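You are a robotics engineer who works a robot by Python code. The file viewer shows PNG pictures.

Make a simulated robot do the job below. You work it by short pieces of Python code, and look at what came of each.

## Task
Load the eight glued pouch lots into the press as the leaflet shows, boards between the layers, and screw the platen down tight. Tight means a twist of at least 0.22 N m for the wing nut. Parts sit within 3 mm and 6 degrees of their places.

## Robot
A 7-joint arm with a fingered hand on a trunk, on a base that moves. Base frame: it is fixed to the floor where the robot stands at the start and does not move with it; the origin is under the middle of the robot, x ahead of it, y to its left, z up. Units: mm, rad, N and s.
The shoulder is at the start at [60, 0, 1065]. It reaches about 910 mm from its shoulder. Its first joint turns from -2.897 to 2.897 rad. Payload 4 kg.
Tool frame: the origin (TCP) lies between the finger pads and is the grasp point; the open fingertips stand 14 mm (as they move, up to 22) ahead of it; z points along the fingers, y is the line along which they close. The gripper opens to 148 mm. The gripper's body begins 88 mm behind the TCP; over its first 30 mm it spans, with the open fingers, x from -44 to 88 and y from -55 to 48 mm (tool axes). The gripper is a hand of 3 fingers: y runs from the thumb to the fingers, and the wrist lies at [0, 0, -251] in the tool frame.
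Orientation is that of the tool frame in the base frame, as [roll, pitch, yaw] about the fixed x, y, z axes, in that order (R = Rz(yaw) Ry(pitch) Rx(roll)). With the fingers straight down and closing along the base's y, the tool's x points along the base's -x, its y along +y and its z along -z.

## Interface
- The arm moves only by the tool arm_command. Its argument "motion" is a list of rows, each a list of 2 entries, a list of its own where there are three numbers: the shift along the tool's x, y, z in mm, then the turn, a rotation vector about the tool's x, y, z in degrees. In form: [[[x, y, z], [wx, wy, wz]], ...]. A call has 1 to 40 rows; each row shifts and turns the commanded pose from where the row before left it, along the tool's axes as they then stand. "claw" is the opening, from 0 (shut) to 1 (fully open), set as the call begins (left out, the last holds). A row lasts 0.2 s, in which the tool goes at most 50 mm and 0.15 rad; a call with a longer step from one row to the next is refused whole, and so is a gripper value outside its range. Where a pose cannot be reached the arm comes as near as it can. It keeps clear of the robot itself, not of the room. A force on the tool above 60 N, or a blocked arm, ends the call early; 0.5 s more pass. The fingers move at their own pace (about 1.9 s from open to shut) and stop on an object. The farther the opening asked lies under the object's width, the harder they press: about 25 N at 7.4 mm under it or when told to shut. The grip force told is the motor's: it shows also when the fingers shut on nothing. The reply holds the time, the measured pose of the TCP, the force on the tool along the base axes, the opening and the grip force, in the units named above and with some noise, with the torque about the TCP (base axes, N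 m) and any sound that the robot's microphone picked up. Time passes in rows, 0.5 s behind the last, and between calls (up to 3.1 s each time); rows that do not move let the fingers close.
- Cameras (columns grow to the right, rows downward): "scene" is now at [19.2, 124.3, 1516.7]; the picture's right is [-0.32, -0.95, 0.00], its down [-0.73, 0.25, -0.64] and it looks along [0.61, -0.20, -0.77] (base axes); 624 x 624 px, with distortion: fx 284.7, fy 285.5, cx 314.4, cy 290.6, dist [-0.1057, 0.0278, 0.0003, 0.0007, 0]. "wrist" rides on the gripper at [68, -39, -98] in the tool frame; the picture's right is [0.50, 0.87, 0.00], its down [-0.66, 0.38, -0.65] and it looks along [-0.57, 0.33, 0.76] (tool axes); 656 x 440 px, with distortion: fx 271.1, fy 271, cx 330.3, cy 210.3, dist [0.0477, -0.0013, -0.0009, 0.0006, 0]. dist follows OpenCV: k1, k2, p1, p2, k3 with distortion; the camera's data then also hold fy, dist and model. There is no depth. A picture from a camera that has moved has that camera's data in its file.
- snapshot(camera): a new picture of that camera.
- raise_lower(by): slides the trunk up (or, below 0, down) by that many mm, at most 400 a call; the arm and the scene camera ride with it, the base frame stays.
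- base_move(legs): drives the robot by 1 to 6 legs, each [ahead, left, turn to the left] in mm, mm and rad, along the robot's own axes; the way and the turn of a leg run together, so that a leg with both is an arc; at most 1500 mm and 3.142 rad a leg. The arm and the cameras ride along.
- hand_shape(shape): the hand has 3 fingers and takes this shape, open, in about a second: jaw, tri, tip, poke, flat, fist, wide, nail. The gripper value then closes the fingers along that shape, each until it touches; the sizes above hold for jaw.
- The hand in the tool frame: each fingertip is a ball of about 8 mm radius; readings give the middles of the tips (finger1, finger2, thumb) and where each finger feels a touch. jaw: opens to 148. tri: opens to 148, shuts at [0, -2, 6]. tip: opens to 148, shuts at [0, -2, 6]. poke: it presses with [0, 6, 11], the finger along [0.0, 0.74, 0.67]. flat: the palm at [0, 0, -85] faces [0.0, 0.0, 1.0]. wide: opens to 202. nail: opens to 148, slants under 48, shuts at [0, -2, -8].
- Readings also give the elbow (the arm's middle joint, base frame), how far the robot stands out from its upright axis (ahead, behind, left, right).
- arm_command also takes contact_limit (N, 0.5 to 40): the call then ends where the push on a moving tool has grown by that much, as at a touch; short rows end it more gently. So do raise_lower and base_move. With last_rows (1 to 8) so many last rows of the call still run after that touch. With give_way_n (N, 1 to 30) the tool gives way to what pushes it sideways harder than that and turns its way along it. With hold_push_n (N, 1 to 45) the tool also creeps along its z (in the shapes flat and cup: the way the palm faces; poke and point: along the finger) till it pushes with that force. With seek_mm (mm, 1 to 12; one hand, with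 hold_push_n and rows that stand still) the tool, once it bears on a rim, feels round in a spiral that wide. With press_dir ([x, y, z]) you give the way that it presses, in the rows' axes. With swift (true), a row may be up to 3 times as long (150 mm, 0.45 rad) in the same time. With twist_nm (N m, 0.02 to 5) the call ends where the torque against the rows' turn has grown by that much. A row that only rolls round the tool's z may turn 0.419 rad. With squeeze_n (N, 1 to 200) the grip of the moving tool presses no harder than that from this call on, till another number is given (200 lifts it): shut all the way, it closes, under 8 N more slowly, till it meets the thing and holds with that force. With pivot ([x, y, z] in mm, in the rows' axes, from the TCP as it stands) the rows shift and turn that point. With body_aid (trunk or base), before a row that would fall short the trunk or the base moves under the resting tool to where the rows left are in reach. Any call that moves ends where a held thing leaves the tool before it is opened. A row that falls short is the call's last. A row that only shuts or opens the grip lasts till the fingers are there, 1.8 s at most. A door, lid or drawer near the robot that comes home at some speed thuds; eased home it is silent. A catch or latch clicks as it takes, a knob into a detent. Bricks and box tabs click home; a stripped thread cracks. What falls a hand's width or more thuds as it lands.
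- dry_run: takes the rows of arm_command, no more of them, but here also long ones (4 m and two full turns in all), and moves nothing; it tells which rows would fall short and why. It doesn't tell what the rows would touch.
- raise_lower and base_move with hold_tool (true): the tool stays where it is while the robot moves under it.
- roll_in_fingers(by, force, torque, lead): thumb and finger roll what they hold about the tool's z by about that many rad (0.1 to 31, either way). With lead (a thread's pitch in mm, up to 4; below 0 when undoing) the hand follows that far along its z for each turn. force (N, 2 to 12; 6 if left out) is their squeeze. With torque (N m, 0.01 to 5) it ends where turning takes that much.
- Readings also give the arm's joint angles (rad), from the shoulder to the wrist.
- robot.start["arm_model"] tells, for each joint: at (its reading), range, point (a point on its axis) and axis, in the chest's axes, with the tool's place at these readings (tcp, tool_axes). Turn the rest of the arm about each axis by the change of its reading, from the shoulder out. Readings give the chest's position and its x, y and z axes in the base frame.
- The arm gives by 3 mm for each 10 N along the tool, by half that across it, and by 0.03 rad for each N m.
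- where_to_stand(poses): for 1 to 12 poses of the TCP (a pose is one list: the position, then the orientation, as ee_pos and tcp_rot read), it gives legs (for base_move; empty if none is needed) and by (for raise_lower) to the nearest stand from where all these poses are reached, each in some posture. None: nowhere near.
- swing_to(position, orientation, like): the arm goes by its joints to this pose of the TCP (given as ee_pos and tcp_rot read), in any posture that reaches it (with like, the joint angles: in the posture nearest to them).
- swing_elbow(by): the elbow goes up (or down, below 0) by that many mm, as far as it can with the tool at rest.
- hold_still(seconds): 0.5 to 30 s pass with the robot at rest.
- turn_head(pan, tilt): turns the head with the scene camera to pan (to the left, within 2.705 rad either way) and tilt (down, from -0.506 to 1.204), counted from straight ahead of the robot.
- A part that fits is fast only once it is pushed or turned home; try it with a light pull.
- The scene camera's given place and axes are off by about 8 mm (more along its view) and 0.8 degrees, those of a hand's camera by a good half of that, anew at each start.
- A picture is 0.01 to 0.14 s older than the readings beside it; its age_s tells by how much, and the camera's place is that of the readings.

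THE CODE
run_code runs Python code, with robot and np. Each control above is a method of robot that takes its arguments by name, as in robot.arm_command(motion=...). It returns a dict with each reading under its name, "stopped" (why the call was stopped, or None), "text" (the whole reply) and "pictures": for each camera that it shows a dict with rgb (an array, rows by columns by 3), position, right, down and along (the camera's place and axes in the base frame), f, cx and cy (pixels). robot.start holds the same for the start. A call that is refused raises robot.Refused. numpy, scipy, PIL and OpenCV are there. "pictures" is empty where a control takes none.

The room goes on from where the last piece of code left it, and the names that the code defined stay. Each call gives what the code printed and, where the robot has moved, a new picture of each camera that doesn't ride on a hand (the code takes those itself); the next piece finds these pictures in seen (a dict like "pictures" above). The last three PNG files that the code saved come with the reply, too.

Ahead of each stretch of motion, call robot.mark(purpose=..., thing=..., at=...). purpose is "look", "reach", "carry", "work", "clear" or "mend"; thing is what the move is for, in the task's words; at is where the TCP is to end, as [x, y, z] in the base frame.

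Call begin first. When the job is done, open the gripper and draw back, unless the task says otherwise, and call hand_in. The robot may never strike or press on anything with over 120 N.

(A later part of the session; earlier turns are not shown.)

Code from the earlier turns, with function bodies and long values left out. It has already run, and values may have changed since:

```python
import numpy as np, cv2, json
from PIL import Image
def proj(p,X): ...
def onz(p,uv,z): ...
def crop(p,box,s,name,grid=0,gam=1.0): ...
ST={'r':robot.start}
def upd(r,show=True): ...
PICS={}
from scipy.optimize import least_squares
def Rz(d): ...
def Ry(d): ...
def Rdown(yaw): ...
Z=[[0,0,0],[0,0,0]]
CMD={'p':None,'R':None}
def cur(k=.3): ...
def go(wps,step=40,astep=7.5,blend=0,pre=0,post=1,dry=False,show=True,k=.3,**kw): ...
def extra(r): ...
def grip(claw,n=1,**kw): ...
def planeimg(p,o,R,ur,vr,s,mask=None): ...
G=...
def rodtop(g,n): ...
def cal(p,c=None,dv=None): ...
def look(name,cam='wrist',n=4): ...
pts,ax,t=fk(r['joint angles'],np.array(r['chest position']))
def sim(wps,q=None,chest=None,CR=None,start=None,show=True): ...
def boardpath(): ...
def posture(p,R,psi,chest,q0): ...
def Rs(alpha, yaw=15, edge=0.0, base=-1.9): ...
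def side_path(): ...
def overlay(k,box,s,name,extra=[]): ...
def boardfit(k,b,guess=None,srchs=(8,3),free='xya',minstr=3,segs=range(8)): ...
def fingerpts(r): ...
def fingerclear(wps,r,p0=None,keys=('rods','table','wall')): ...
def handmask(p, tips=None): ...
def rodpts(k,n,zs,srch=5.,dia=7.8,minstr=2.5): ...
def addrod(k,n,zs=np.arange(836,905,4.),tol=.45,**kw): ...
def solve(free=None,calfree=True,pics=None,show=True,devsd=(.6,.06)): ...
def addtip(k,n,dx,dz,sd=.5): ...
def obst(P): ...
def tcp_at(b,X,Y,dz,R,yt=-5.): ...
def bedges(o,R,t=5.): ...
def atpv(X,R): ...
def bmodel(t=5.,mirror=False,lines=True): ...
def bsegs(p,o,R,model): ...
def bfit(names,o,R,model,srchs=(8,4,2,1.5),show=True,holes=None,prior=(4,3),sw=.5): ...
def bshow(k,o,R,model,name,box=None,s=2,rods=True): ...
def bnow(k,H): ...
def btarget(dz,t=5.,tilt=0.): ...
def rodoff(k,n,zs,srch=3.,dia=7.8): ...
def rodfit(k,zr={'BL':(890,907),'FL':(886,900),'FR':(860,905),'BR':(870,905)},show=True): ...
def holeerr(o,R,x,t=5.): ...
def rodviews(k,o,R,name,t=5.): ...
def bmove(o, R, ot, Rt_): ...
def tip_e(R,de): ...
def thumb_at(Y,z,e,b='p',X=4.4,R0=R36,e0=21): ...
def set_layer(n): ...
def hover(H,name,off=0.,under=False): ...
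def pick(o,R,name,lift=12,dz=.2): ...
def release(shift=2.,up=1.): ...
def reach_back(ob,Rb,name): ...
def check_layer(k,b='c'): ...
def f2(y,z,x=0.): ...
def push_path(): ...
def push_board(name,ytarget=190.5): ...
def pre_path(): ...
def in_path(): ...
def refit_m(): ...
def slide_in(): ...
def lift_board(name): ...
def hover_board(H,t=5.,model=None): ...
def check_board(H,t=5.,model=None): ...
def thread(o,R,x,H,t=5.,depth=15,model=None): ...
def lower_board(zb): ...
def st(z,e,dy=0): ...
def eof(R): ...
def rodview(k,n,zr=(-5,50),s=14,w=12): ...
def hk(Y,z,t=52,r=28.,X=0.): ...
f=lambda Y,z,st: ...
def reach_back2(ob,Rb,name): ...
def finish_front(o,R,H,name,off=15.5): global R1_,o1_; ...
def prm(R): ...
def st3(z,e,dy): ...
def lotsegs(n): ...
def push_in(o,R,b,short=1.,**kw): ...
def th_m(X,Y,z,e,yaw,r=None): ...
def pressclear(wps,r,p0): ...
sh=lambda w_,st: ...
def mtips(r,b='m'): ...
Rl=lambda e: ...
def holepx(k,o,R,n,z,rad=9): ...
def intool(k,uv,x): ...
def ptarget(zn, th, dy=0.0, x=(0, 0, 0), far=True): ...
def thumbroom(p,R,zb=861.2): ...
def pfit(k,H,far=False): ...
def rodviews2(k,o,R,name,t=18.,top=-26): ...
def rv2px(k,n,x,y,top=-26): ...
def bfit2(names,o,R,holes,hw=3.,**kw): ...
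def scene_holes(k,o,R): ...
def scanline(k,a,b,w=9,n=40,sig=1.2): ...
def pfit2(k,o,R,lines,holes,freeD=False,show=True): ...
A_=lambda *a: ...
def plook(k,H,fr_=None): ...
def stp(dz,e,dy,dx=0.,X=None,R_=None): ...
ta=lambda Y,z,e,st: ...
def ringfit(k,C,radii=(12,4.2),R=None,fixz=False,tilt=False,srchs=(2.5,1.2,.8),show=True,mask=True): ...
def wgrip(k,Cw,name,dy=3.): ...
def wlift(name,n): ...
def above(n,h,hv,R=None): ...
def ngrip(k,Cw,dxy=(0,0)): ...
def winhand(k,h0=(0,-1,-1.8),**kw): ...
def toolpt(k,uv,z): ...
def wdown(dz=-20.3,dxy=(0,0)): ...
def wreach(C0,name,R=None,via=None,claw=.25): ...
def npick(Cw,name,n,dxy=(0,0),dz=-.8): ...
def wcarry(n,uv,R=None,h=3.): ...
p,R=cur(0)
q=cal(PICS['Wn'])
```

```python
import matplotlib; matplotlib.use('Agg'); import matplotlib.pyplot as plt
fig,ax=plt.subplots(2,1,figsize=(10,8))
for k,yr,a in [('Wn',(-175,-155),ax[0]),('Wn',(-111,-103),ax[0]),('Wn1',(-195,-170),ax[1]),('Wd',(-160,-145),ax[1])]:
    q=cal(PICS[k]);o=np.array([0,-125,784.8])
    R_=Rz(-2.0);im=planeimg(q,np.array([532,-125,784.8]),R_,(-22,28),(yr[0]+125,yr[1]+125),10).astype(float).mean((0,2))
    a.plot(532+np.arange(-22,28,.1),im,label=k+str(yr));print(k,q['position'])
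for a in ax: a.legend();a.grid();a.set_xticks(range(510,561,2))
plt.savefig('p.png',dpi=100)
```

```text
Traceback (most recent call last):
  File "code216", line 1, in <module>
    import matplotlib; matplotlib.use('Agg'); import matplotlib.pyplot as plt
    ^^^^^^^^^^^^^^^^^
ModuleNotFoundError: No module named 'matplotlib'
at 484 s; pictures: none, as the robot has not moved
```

```python
img=np.full((900,1040,3),255,np.uint8)
for x in range(510,561,2):
    X=20+(x-510)*20;cv2.line(img,(X,0),(X,880),(220,220,220));cv2.putText(img,str(x),(X-14,895),0,.4,(0,0,0))
for i,(k,yr,c) in enumerate([('Wn',(-175,-158),(255,0,0)),('Wn',(-110,-103),(0,150,0)),('Wn1',(-195,-170),(0,0,255)),('Wd',(-160,-145),(0,0,0))]):
    q=cal(PICS[k]);im=planeimg(q,np.array([532,-125,784.8]),Rz(-2.0),(-22,28),(yr[0]+125,yr[1]+125),10).astype(float).mean((0,2))
    pts=np.c_[20+np.arange(len(im))*2,230+i*210-im*1.7].astype(np.int32);cv2.polylines(img,[pts],False,c,1);cv2.putText(img,k+str(yr),(30,100+i*210),0,.5,c);print(k,q['position'])
Image.fromarray(img).save('p.png')
```

```text
Wn [ 587.49 -196.96  904.89]
Wn [ 587.49 -196.96  904.89]
Wn1 [ 593.87 -183.98  911.46]
Wd [735.18   2.23 996.06]
at 484 s; pictures: p.png
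```

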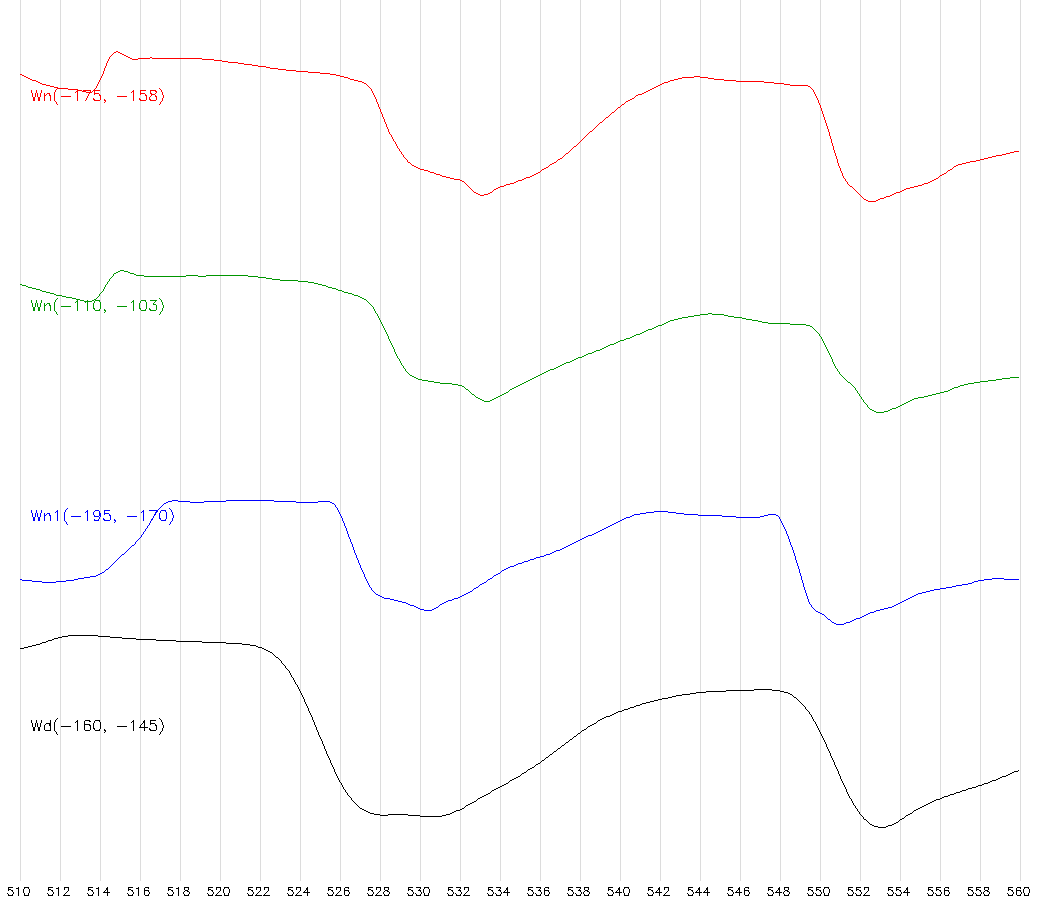

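```python
Rt=Ry(5.5)@Rdown(-182)
ball=np.array([544.3,-123.9,784.3+8.3]);T=ball-Rt@[0,11.35,-8.3];print(T,T+Rt@[0,-22.7,0])
p,R=cur(0);off=p-(PICS['Wn']['tcp']+np.array([551.05,-125.2,803.15]))/2*1;print(off)
off=p-PICS['Wn']['tcp']
P=T+off
robot.mark(purpose='mend',thing='washer',at=T.tolist())
r=go([(P+[0,0,10],Rt,5),(P+[0,0,6],None,4)],k=0,post=2,claw=.2)
look('Wg0',n=6);crop(PICS['Wg0'],(260,130,380,240),7,'w.png',10,gam=.7)
k='Wg0';p,R=PICS[k]['tcp'],PICS[k]['R'];q=cal(PICS[k])
C,Rw=ringfit(k,[545.9,-123.8,786.4],srchs=(2.5,1.2,.7),mask=False);print(C-p,p,r['fingertips'])
```

```text
[ 554.8  -124.3   783.25] [ 577.38 -125.09  781.08]
[-0.23 -0.24  1.37]
pos [ 554.8 -124.8  789.5] rpy [3.046, -0.005, -1.605] F [0.0, -0.5, -1.3] T [0.0, 0.02, -0.01] w 29.7 g 0.1 stop None
  true [ 554.49 -124.88  789.73] err [-0.04 -0.12 -0.78] [-0.08 -0.07  0.1 ] rows 6
  > mean force: [-0.38, 0.04, -0.15]
  > joints allow a turn about the tool's z of: [1.396, -5.76]
Wg0 ring [ 545.58 -124.71  786.06] n 72 inl 0.64 normal [0. 0. 1.]
[-8.91  0.17 -3.67] [ 554.49 -124.88  789.73] [[20.4, 11.6, -8.2], [-19.6, 11.0, -7.8], [0.2, -23.5, -8.5]]
at 485 s; pictures: scene, w.png
```

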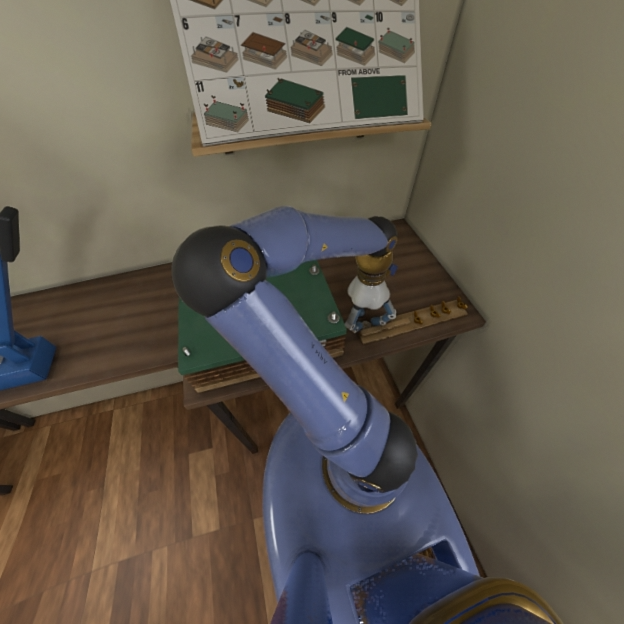

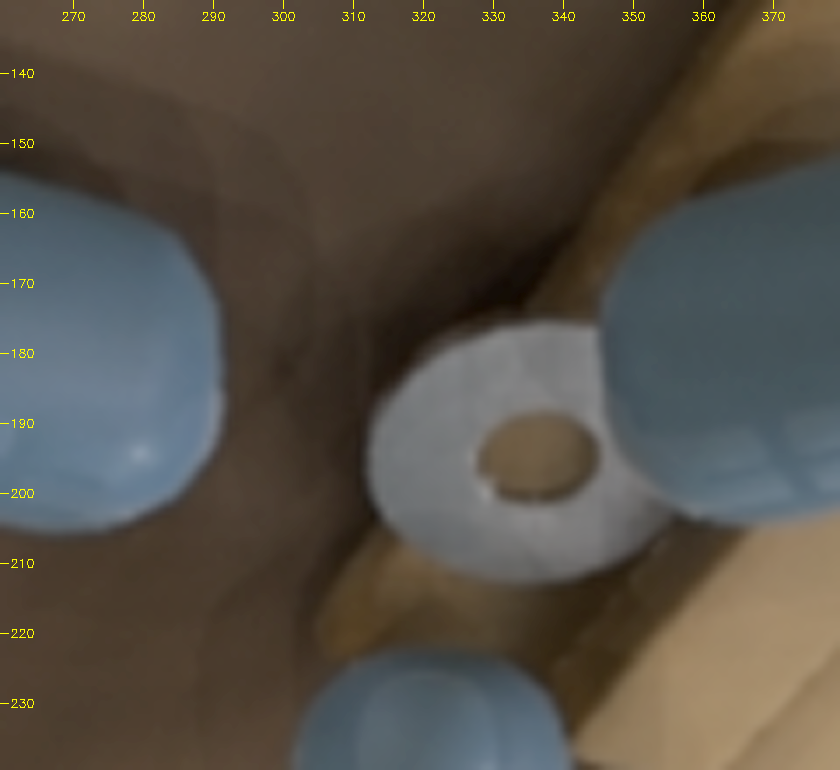

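```python
p,R=cur(0)
r=go([(p+[0,0,-6.2],None,3.2)],k=0,post=0,contact_limit=3)
r=upd(robot.arm_command(motion=[Z]*5,hold_push_n=3));CMD['p']=None
print(r.get('touch'),r['fingertips']);extra(r)
look('Wg0',n=6);crop(PICS['Wg0'],(260,130,380,240),7,'w.png',10,gam=.7)
k='Wg0';p,R=PICS[k]['tcp'],PICS[k]['R'];q=cal(PICS[k])
C,Rw=ringfit(k,[545.9,-124.5,786.2],srchs=(2.5,1.2,.7),mask=False);print(C-p,p,r['fingertips'])
```

```text
pos [ 556.9 -123.8  783.5] rpy [3.046, -0.007, -1.605] F [0.7, 0.8, 1.9] T [0.02, 0.01, 0.0] w 30.0 g 0.0 stop stopped in row 2: the force on the tool changed by as much as was asked; the commanded pose now lies on the row's line, as far along as the tool got
  true [ 555.68 -124.66  783.52] err [ 1.16  0.11 -0.78] [-0.02  0.08  0.07] rows 2
  > touch: [[37.9, 23.2, -6.1], [-18.4, 4.7, -0.5], -]
  > joints allow a turn about the tool's z of: [1.396, -5.76]
  > stopped in row 2: the force on the tool changed by as much as was asked; the commanded pose now lies on the row's line, as far along as the tool got
pos [ 556.8 -124.1  783.6] rpy [3.046, -0.007, -1.605] F [0.3, 0.2, 4.1] T [-0.03, 0.02, 0.01] w 29.6 g 0.1 stop None
[[17.5, 5.4, 0.3], [-17.8, 5.3, -0.3], None] [[19.0, 10.8, -8.4], [-19.6, 11.0, -7.8], [0.2, -23.5, -8.5]]
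  > mean force: [-0.02, -0.25, 2.78]
  > touch: [[17.5, 5.4, 0.3], [-17.8, 5.3, -0.3], -]
  > joints allow a turn about the tool's z of: [1.396, -5.76]
Wg0 ring [ 546.38 -124.76  785.82] n 71 inl 0.66 normal [0. 0. 1.]
[-9.22  0.19  2.24] [ 555.61 -124.95  783.58] [[19.0, 10.8, -8.4], [-19.6, 11.0, -7.8], [0.2, -23.5, -8.5]]
at 488 s; pictures: scene, w.png
```

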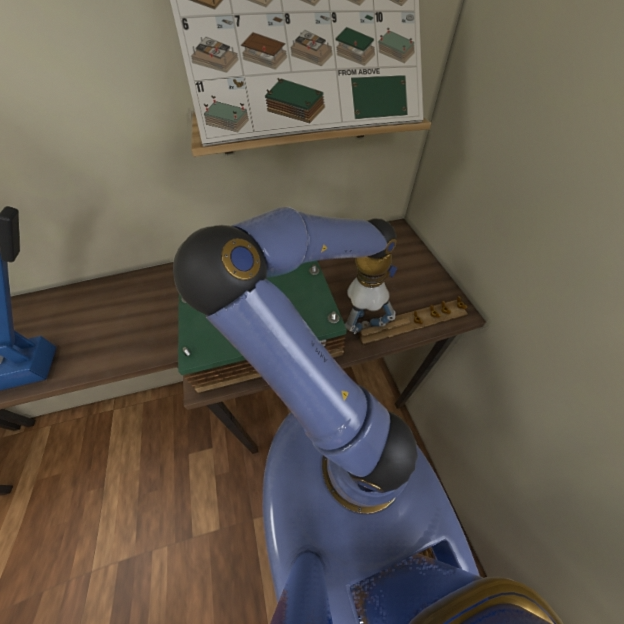

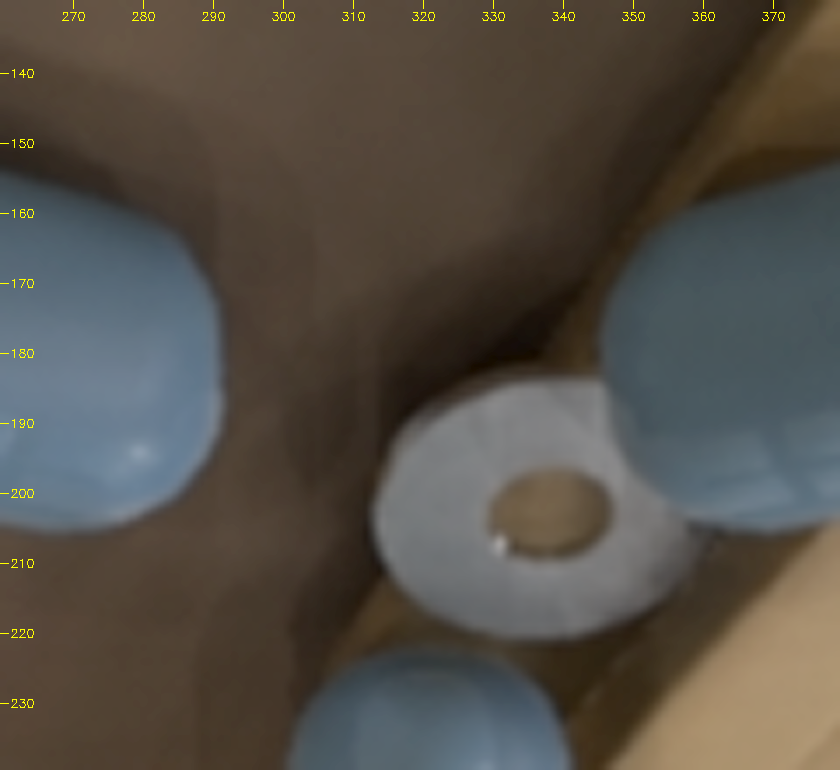

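```python
r=upd(robot.arm_command(motion=[Z]*5,hold_push_n=3,claw=.1,squeeze_n=5));print(r['fingertips'],r.get('touch'));CMD['p']=None
look('Wg1',n=6);crop(PICS['Wg1'],(260,140,380,250),7,'w.png',10,gam=.7)
```

```text
pos [ 556.6 -123.8  783.5] rpy [3.046, -0.005, -1.605] F [0.3, 0.8, 1.3] T [0.0, -0.01, -0.01] w 22.7 g 5.3 stop None
[[18.3, 7.7, -8.0], [-17.7, 7.8, -8.1], [0.5, -17.1, -9.7]] [[10.6, 8.5, -0.9], [-10.3, 9.6, -1.4], None]
at 497 s; pictures: scene, w.png
```

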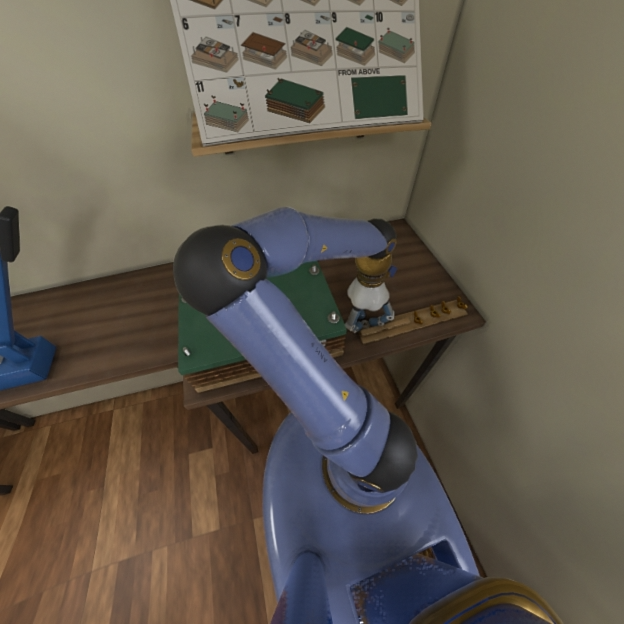

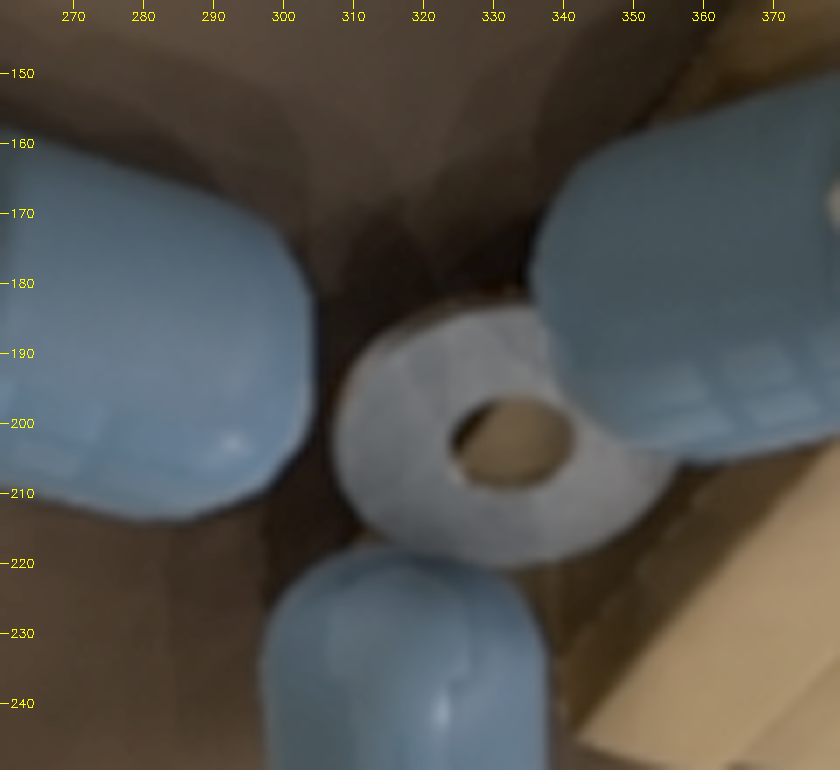

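```python
robot.mark(purpose='carry',thing='washer',at=(rodtop(G,'FL')+[0,0,-18]).tolist())
p,R=cur(0);r=go([(p+[2,0,6],None,4),(p+[8,0,18],None,7)],k=0,post=2);print(r['fingertips'])
look('Wg',n=6);crop(PICS['Wg'],(260,140,380,250),7,'w.png',10,gam=.7)
k='Wg';p,R=PICS[k]['tcp'],PICS[k]['R']
C,Rw=ringfit(k,p+R@np.array([0,6.5,-1.5]),srchs=(2.,1.2,.7),mask=False,tilt=True);print(R.T@(C-p),R.T@Rw[:,2])
```

```text
pos [ 563.5 -125.3  801.2] rpy [3.046, -0.005, -1.605] F [0.0, -0.4, 0.0] T [-0.04, 0.0, 0.04] w 22.3 g 4.8 stop None
  true [ 562.91 -124.26  801.32] err [-0.57  0.46 -0.12] [ 0.03 -0.07 -0.01] rows 6
  > mean force: [0.04, 0.14, -0.22]
  > touch: [[10.7, 9.5, -0.8], [-10.9, 9.0, -0.5], -]
  > joints allow a turn about the tool's z of: [1.396, -5.76]
[[18.3, 7.7, -8.0], [-17.7, 7.8, -8.1], [0.5, -17.1, -9.7]]
Wg ring [ 556.85 -124.13  804.5 ] n 62 inl 0.66 normal [-0.    0.02  1.  ]
[ 0.07  6.34 -2.58] [-0.02  0.1  -1.  ]
at 503 s; pictures: scene, w.png
```

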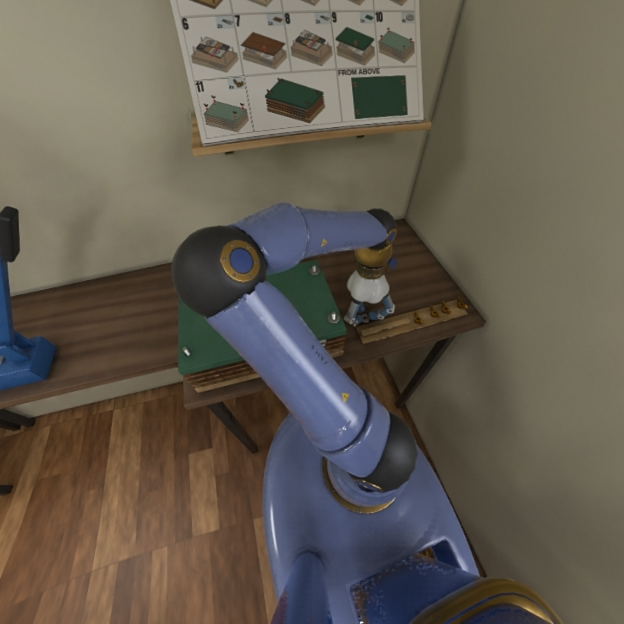

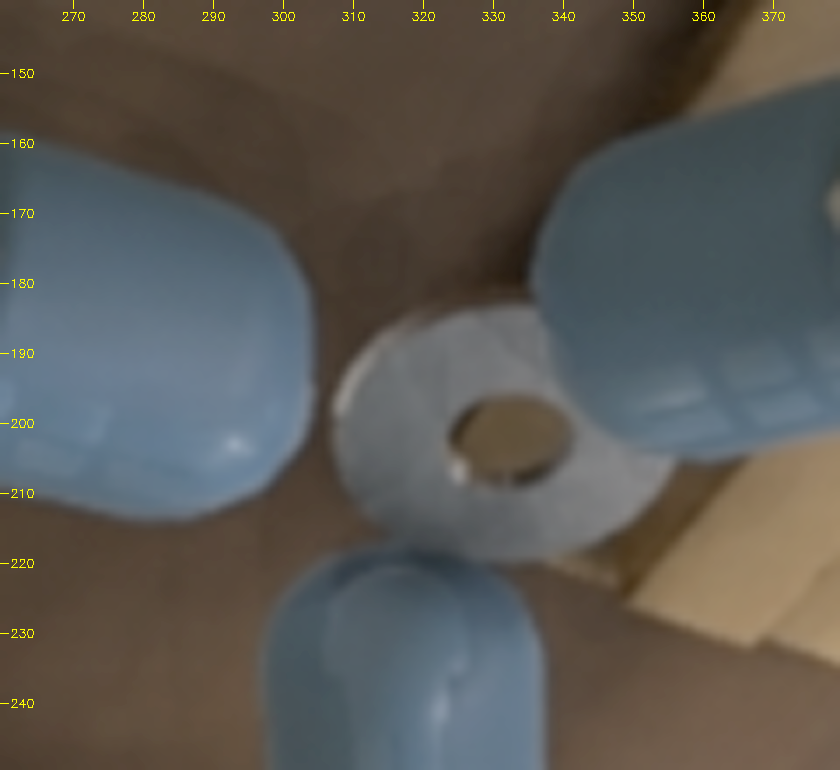

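```python
R4=Rz(90)@Rt;hv=toolpt('Wg',(332.3,202.3),-2.2);print(hv)
p,_=cur(0);P=above('FL',4.5,hv,R4)
wps=[(p+[0,2,30],None,15),(np.array([562,-116,912.]),Rz(15)@Rt),(np.array([560,-80,937.]),Rz(30)@Rt),(P+[2,-22,19],R4,32),(P+[0,0,9],None,14),(P,None,5)]
sim(wps);r=go(wps,step=28,blend=1,post=3,k=0)
look('Wb',n=8);crop(PICS['Wb'],(295,155,375,235),11,'w.png',10,gam=.7)
```

```text
[-0.06  6.31 -2.2 ]
[ 563. -123.  831.] clear 63 rods err 0.0 q [-0.9   0.72 -1.67  2.15  0.69  1.25  2.07] elbow [ 434.  150. 1170.]
[ 562. -116.  912.] clear 69 rods err 0.0 q [-1.07  0.62 -1.86  2.01  0.52  1.41  1.94] elbow [ 390.  149. 1194.]
[560. -80. 937.] clear 99 ledge err 0.1 q [-1.28  0.61 -1.97  2.    0.47  1.46  1.81] elbow [ 353.  165. 1199.]
[536. 252. 934.] clear 89 rods err 0.0 q [-1.95  0.81 -1.81  1.8   0.68  1.59  1.65] elbow [ 214.  235. 1154.]
[534. 274. 924.] clear 80 rods err 0.3 q [-1.94  0.84 -1.76  1.77  0.72  1.59  1.69] elbow [ 214.  242. 1146.]
[534. 274. 915.] clear 71 rods err 0.2 q [-1.94  0.84 -1.75  1.79  0.73  1.57  1.69] elbow [ 214.  245. 1143.]
pos [534.  274.4 915.2] rpy [3.045, -0.001, -0.031] F [-0.5, -0.1, 0.5] T [-0.01, -0.01, -0.02] w 21.9 g 4.8 stop None
  true [533.58 273.98 914.3 ] err [-0.46  0.1  -0.58] [0.02 0.04 0.21] rows 26
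  > mean force: [0.09, -0.17, -0.06]
  > touch: [[11.1, 9.0, -1.8], [-11.2, 8.9, -0.6], -]
  > joints allow a turn about the tool's z of: [1.571, -5.411]
at 516 s; pictures: scene, w.png
```

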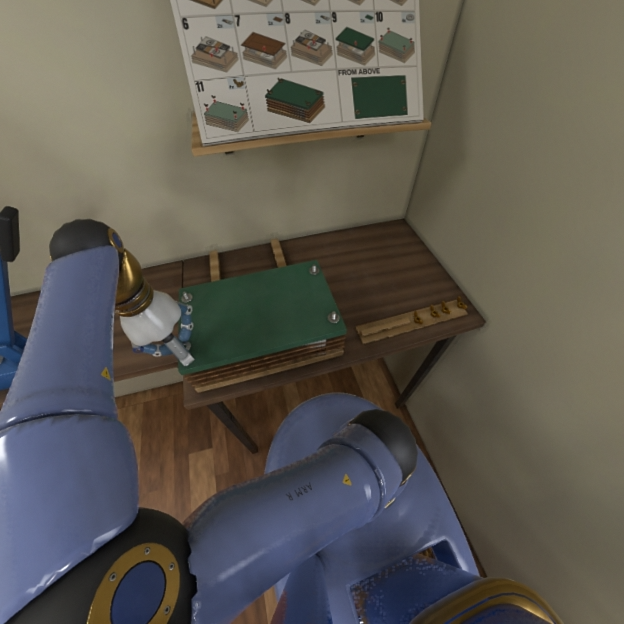

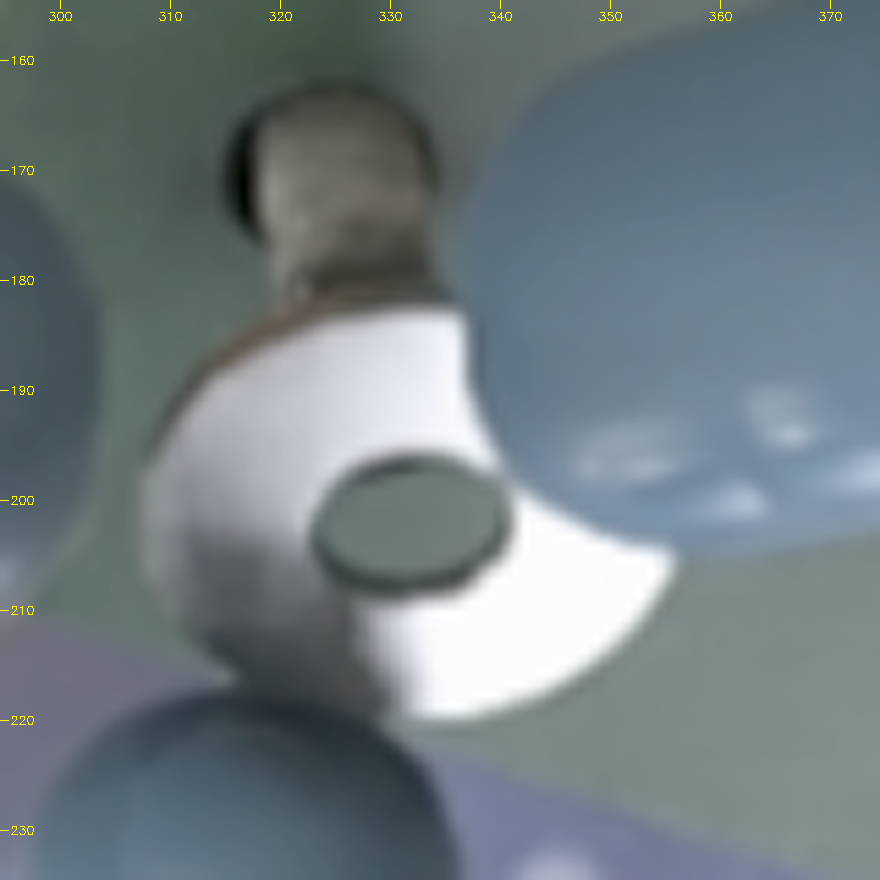

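```python
k='Wb';q=cal(PICS[k]);p,R=PICS[k]['tcp'],PICS[k]['R'];W=p+R@toolpt(k,(332.1,202.2),-2.2);print(W)
for z in (910.2,910.8,911.4): print(z,onz(q,[[329.6,193]],z)[0]-W,onz(q,[[325.9,171]],z-19.4)[0]-W)
# same for BR case which went well
print(proj(q,rodtop(G,'FL')),proj(q,rodtop(G,'FL')-[0,0,19.4]))
```

```text
[533.32 268.04 917.1 ]
910.2 [-0.27  0.55 -6.9 ] [ -0.85   0.69 -26.3 ]
910.8 [ 0.16  0.83 -6.3 ] [ -0.49   0.92 -25.7 ]
911.4 [ 0.58  1.11 -5.7 ] [ -0.13   1.16 -25.1 ]
[[331.83 193.74]] [[328.6  170.82]]
at 516 s; pictures: none, as the robot has not moved
```

```python
r=wdown(dz=-21,dxy=(.3,.9))
look('Wd',n=6);crop(PICS['Wd'],(270,140,390,260),7,'w.png',10,gam=.7)
```

```text
pos [536.1 275.8 895.2] rpy [3.045, -0.001, -0.033] F [0.5, -0.2, -0.7] T [0.01, -0.05, 0.01] w 21.9 g 4.9 stop None
  true [534.78 274.6  895.04] err [ 0.44 -0.18  1.16] [-0.01  0.13  0.15] rows 7
  > touch: [[10.9, 8.5, -0.7], [-11.0, 10.4, -1.2], -]
  > joints allow a turn about the tool's z of: [1.571, -5.411]
at 525 s; pictures: scene, w.png
```

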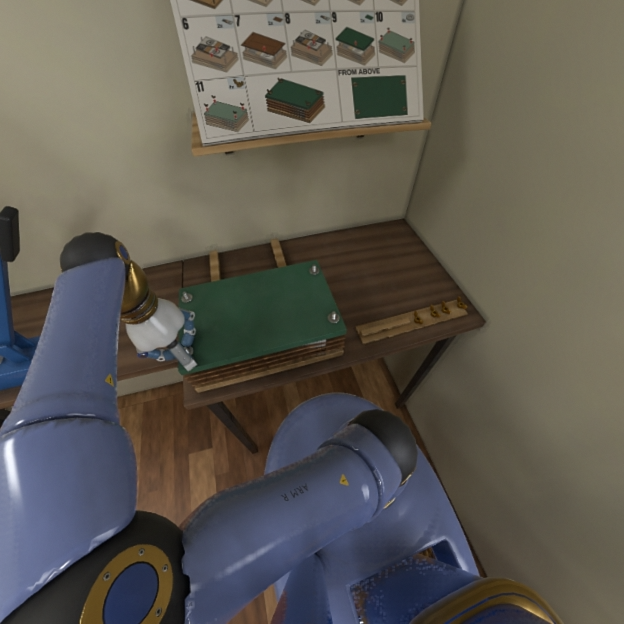

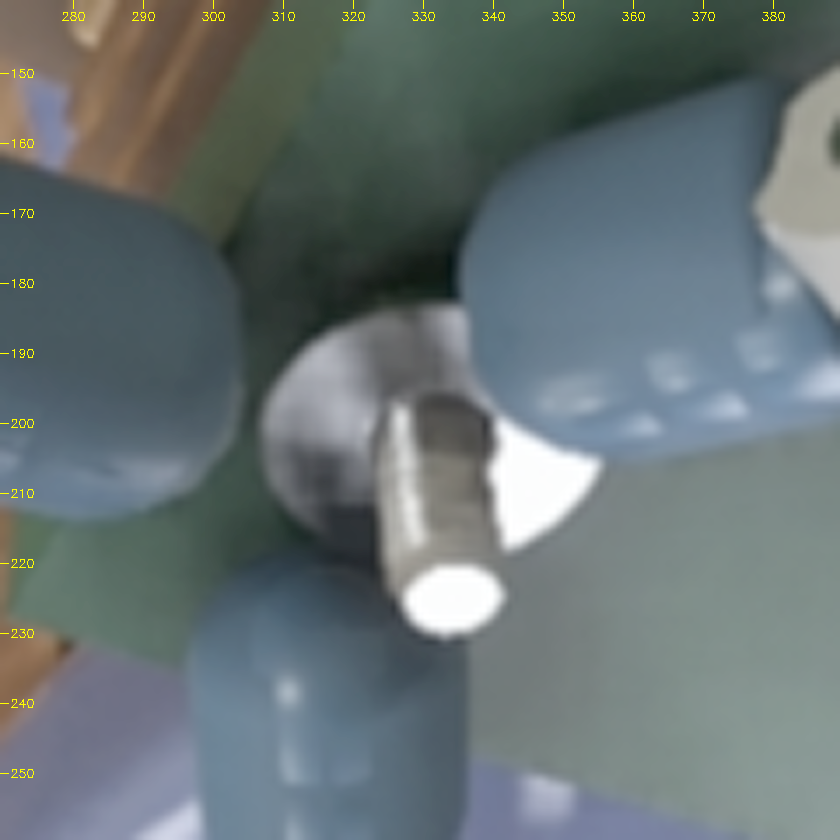

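```python
p,_=cur(0)
robot.mark(purpose='clear',thing='washer',at=(p+[0,0,34]).tolist())
grip(.27,n=2)
r=go([(p+[0,0,12],None,12),(p+[0,0,34],None,22)],k=0,post=0)
look('Wc',n=4);crop(PICS['Wc'],(250,110,390,250),6,'w.png',10,gam=.7)
look('Sn',cam='scene',n=10);crop(PICS['Sn'],(400,285,480,335),12,'s.png',10,gam=.7)
```

```text
pos [536.1 275.8 895.3] rpy [3.045, -0.001, -0.033] F [-0.3, -0.4, -0.6] T [0.02, -0.01, 0.0] w 39.1 g 0.1 stop None
  tips [[24.4, 14.0, -8.3], [-23.9, 13.6, -7.5], [0.0, -28.1, -7.6]]
  > mean force: [0.17, 0.04, 0.09]
  > joints allow a turn about the tool's z of: [1.571, -5.411]
pos [533.7 275.3 929.5] rpy [3.047, -0.003, -0.033] F [-0.1, 1.5, 0.3] T [0.0, 0.01, -0.01] w 39.2 g 0.0 stop None
  true [534.19 275.51 927.66] err [-0.16  0.73 -0.22] [0.08 0.04 0.09] rows 2
  > joints allow a turn about the tool's z of: [1.571, -5.411]
at 530 s; pictures: scene, w.png, s.png
```

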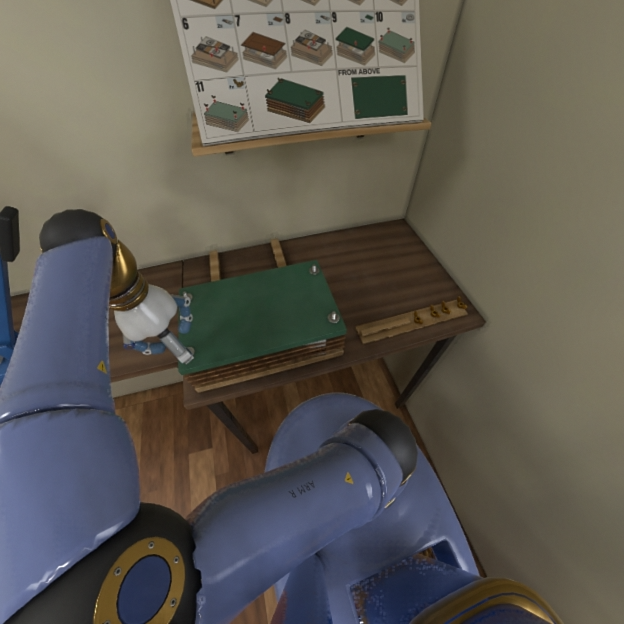

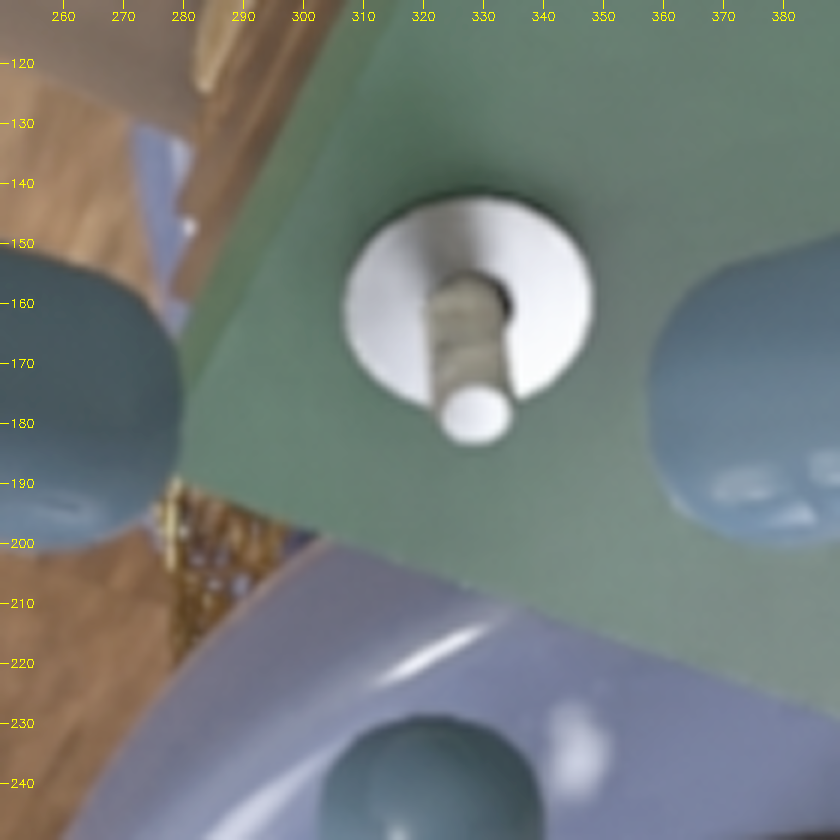

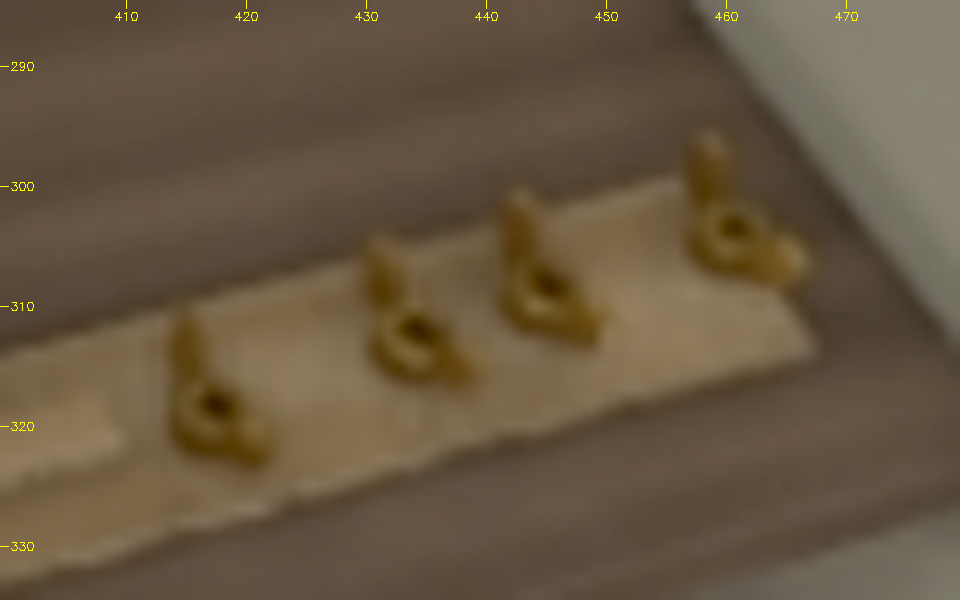

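```python
N1=np.array([516.,-253,792])
tiles=[]
for k,p in PICS.items():
    if p['cam']!='wrist': continue
    q=cal(p);d=np.linalg.norm(q['position']-N1)
    if (N1-q['position'])@q['along']<20 or d>330: continue
    uv=proj(q,N1)[0]
    if 20<uv[0]<636 and 20<uv[1]<420:
        w=int(271*30/d)+3;x0,y0=int(uv[0])-w,int(uv[1])-w
        if x0<0 or y0<0 or x0+2*w>656 or y0+2*w>440: continue
        t=crop(p,(x0,y0,x0+2*w,y0+2*w),240/(2*w),None,0,gam=.7);t=cv2.resize(t,(240,240));cv2.putText(t,k+' %d'%d,(5,15),0,.5,(255,0,0));tiles.append(t);print(k,(q['position']-N1).round())
while len(tiles)%4: tiles.append(np.zeros((240,240,3),np.uint8))
Image.fromarray(np.vstack([np.hstack(tiles[i:i+4]) for i in range(0,len(tiles),4)])).save('t.png')
```

```text
W5 [101. 120. 169.]
W40 [ 91. 136. 186.]
W41 [ 82. 133. 182.]
Ww [ 91. 135. 145.]
Wg2 [ 81. 135. 117.]
Wn1 [ 78.  69. 119.]
at 530 s; pictures: t.png
```

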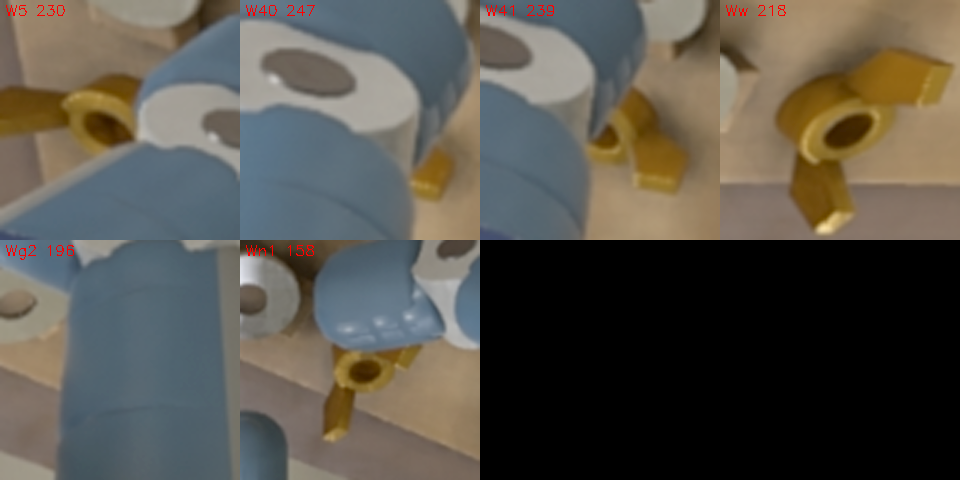

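```python
q=cal(PICS['Ww']);uv=proj(q,N1)[0];print(uv)
x0,y0=int(uv[0])-45,int(uv[1])-40
crop(PICS['Ww'],(x0,y0,x0+90,y0+80),11,'w.png',10,gam=.7)
crop(PICS['Ww'],(300,100,656,400),2.7,'w2.png',20,gam=.7)
```

```text
[554.63 163.25]
at 530 s; pictures: w.png, w2.png
```

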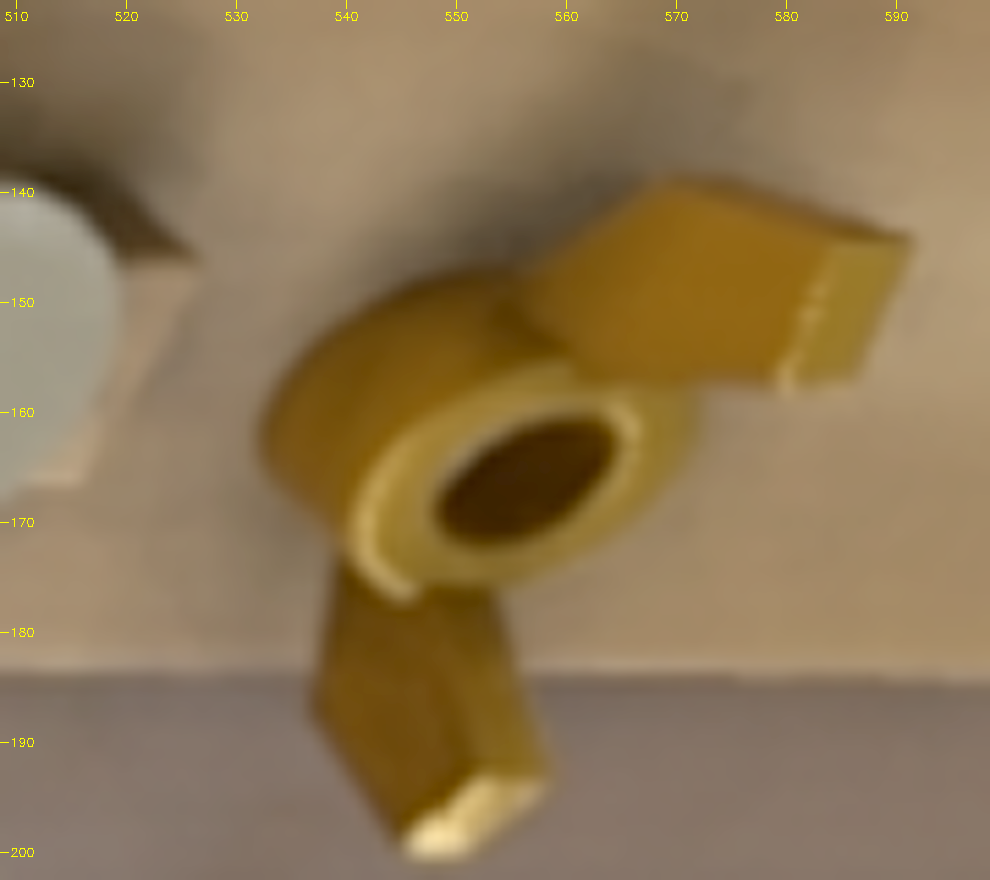

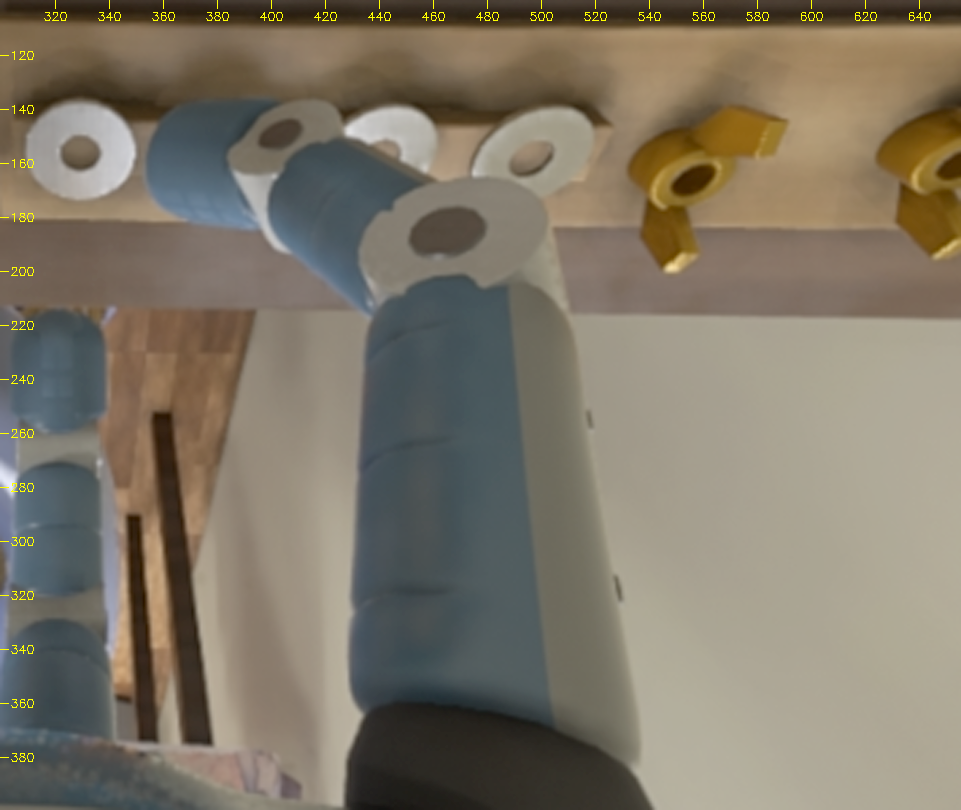

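```python
obsn=[('Ww','h',0,0,(556.3,166.3)),('Ww','A',1,1,(579.5,158)),('Ww','B',1,1,(584.3,144.3)),('Ww','C',1,1,(570,138.5)),('Ww','A',1,-1,(586.3,157)),('Ww','B',1,-1,(591.7,144)),('Ww','C',1,-1,(575,138.3)),
('Ww','A',-1,1,(552.5,193)),('Ww','B',-1,1,(545,200)),('Ww','C',-1,1,(536.5,186.5)),('Ww','A',-1,-1,(558.8,193)),('Ww','B',-1,-1,(550.5,200.5)),
('Wn1','h',0,0,(375,209.5)),('Wn1','B',-1,1,(356.3,239.3)),('Wn1','B',-1,-1,(360.3,241.8)),('Wn1','A',-1,1,(362.3,235.5)),('Wn1','A',-1,-1,(367,238)),('Wn1','A',1,-1,(393.5,208.8)),('Wn1','A',1,1,(388.5,206.5))]
def res(x):
    o=[]
    for k,n,s,f,uv in obsn:
        c=np.array([x[0],x[1],x[3]])+(np.r_[x[11:13],0] if k=='Wn1' else 0)
        L={'h':(0,0),'A':x[5:7],'B':x[7:9],'C':x[9:11]}[n]
        o+=list(proj(cal(PICS[k]),c+Rz(x[2])@[s*L[0],f*x[4]/2,L[1]])[0]-uv)
    return np.r_[o,x[11:13]*.05,(x[3]-794.3)*.5]
s=least_squares(res,[516,-253,0,794.3,3.5,12,10,19,10,19,3,0,0]);print(s.x.round(2),np.abs(s.fun).max())
x=s.x;q=cal(PICS['Ww']);c=np.array([x[0],x[1],x[3]])
im=crop(PICS['Ww'],(x0,y0,x0+90,y0+80),11,None,10,gam=.7)
def dr(P,col):
    uv=(proj(q,P)-[x0,y0]+.5)*11;cv2.polylines(im,[uv.astype(np.int32)],False,col,1)
t=np.linspace(0,6.283,60)
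for rr,z in[(3.8,0),(7,0),(8,-10)]: dr(c+np.c_[rr*np.cos(t),rr*np.sin(t),z+0*t],(0,255,255))
Image.fromarray(im).save('w.png')
Rn=Rz(x[2]);im2=planeimg(q,c+Rn@[0,x[4]/2,0],np.array([Rn[:,0],[0,0,-1],Rn[:,1]]).T,(-25,25),(-15,15),18);im2=np.ascontiguousarray(im2)
for a in range(-25,25,5): cv2.line(im2,((a+25)*18,0),((a+25)*18,540),(255,255,255),1)
for a in range(-15,15,5): cv2.line(im2,(0,(a+15)*18),(900,(a+15)*18),(255,255,255),1)
Image.fromarray(im2).save('w2.png')
```

```text
[ 515.46 -252.76   -1.56  794.39    3.29   12.2    10.82   18.72    8.84   16.81   -1.72   -0.55   -1.14] 0.945364836963563
at 530 s; pictures: w.png, w2.png
```

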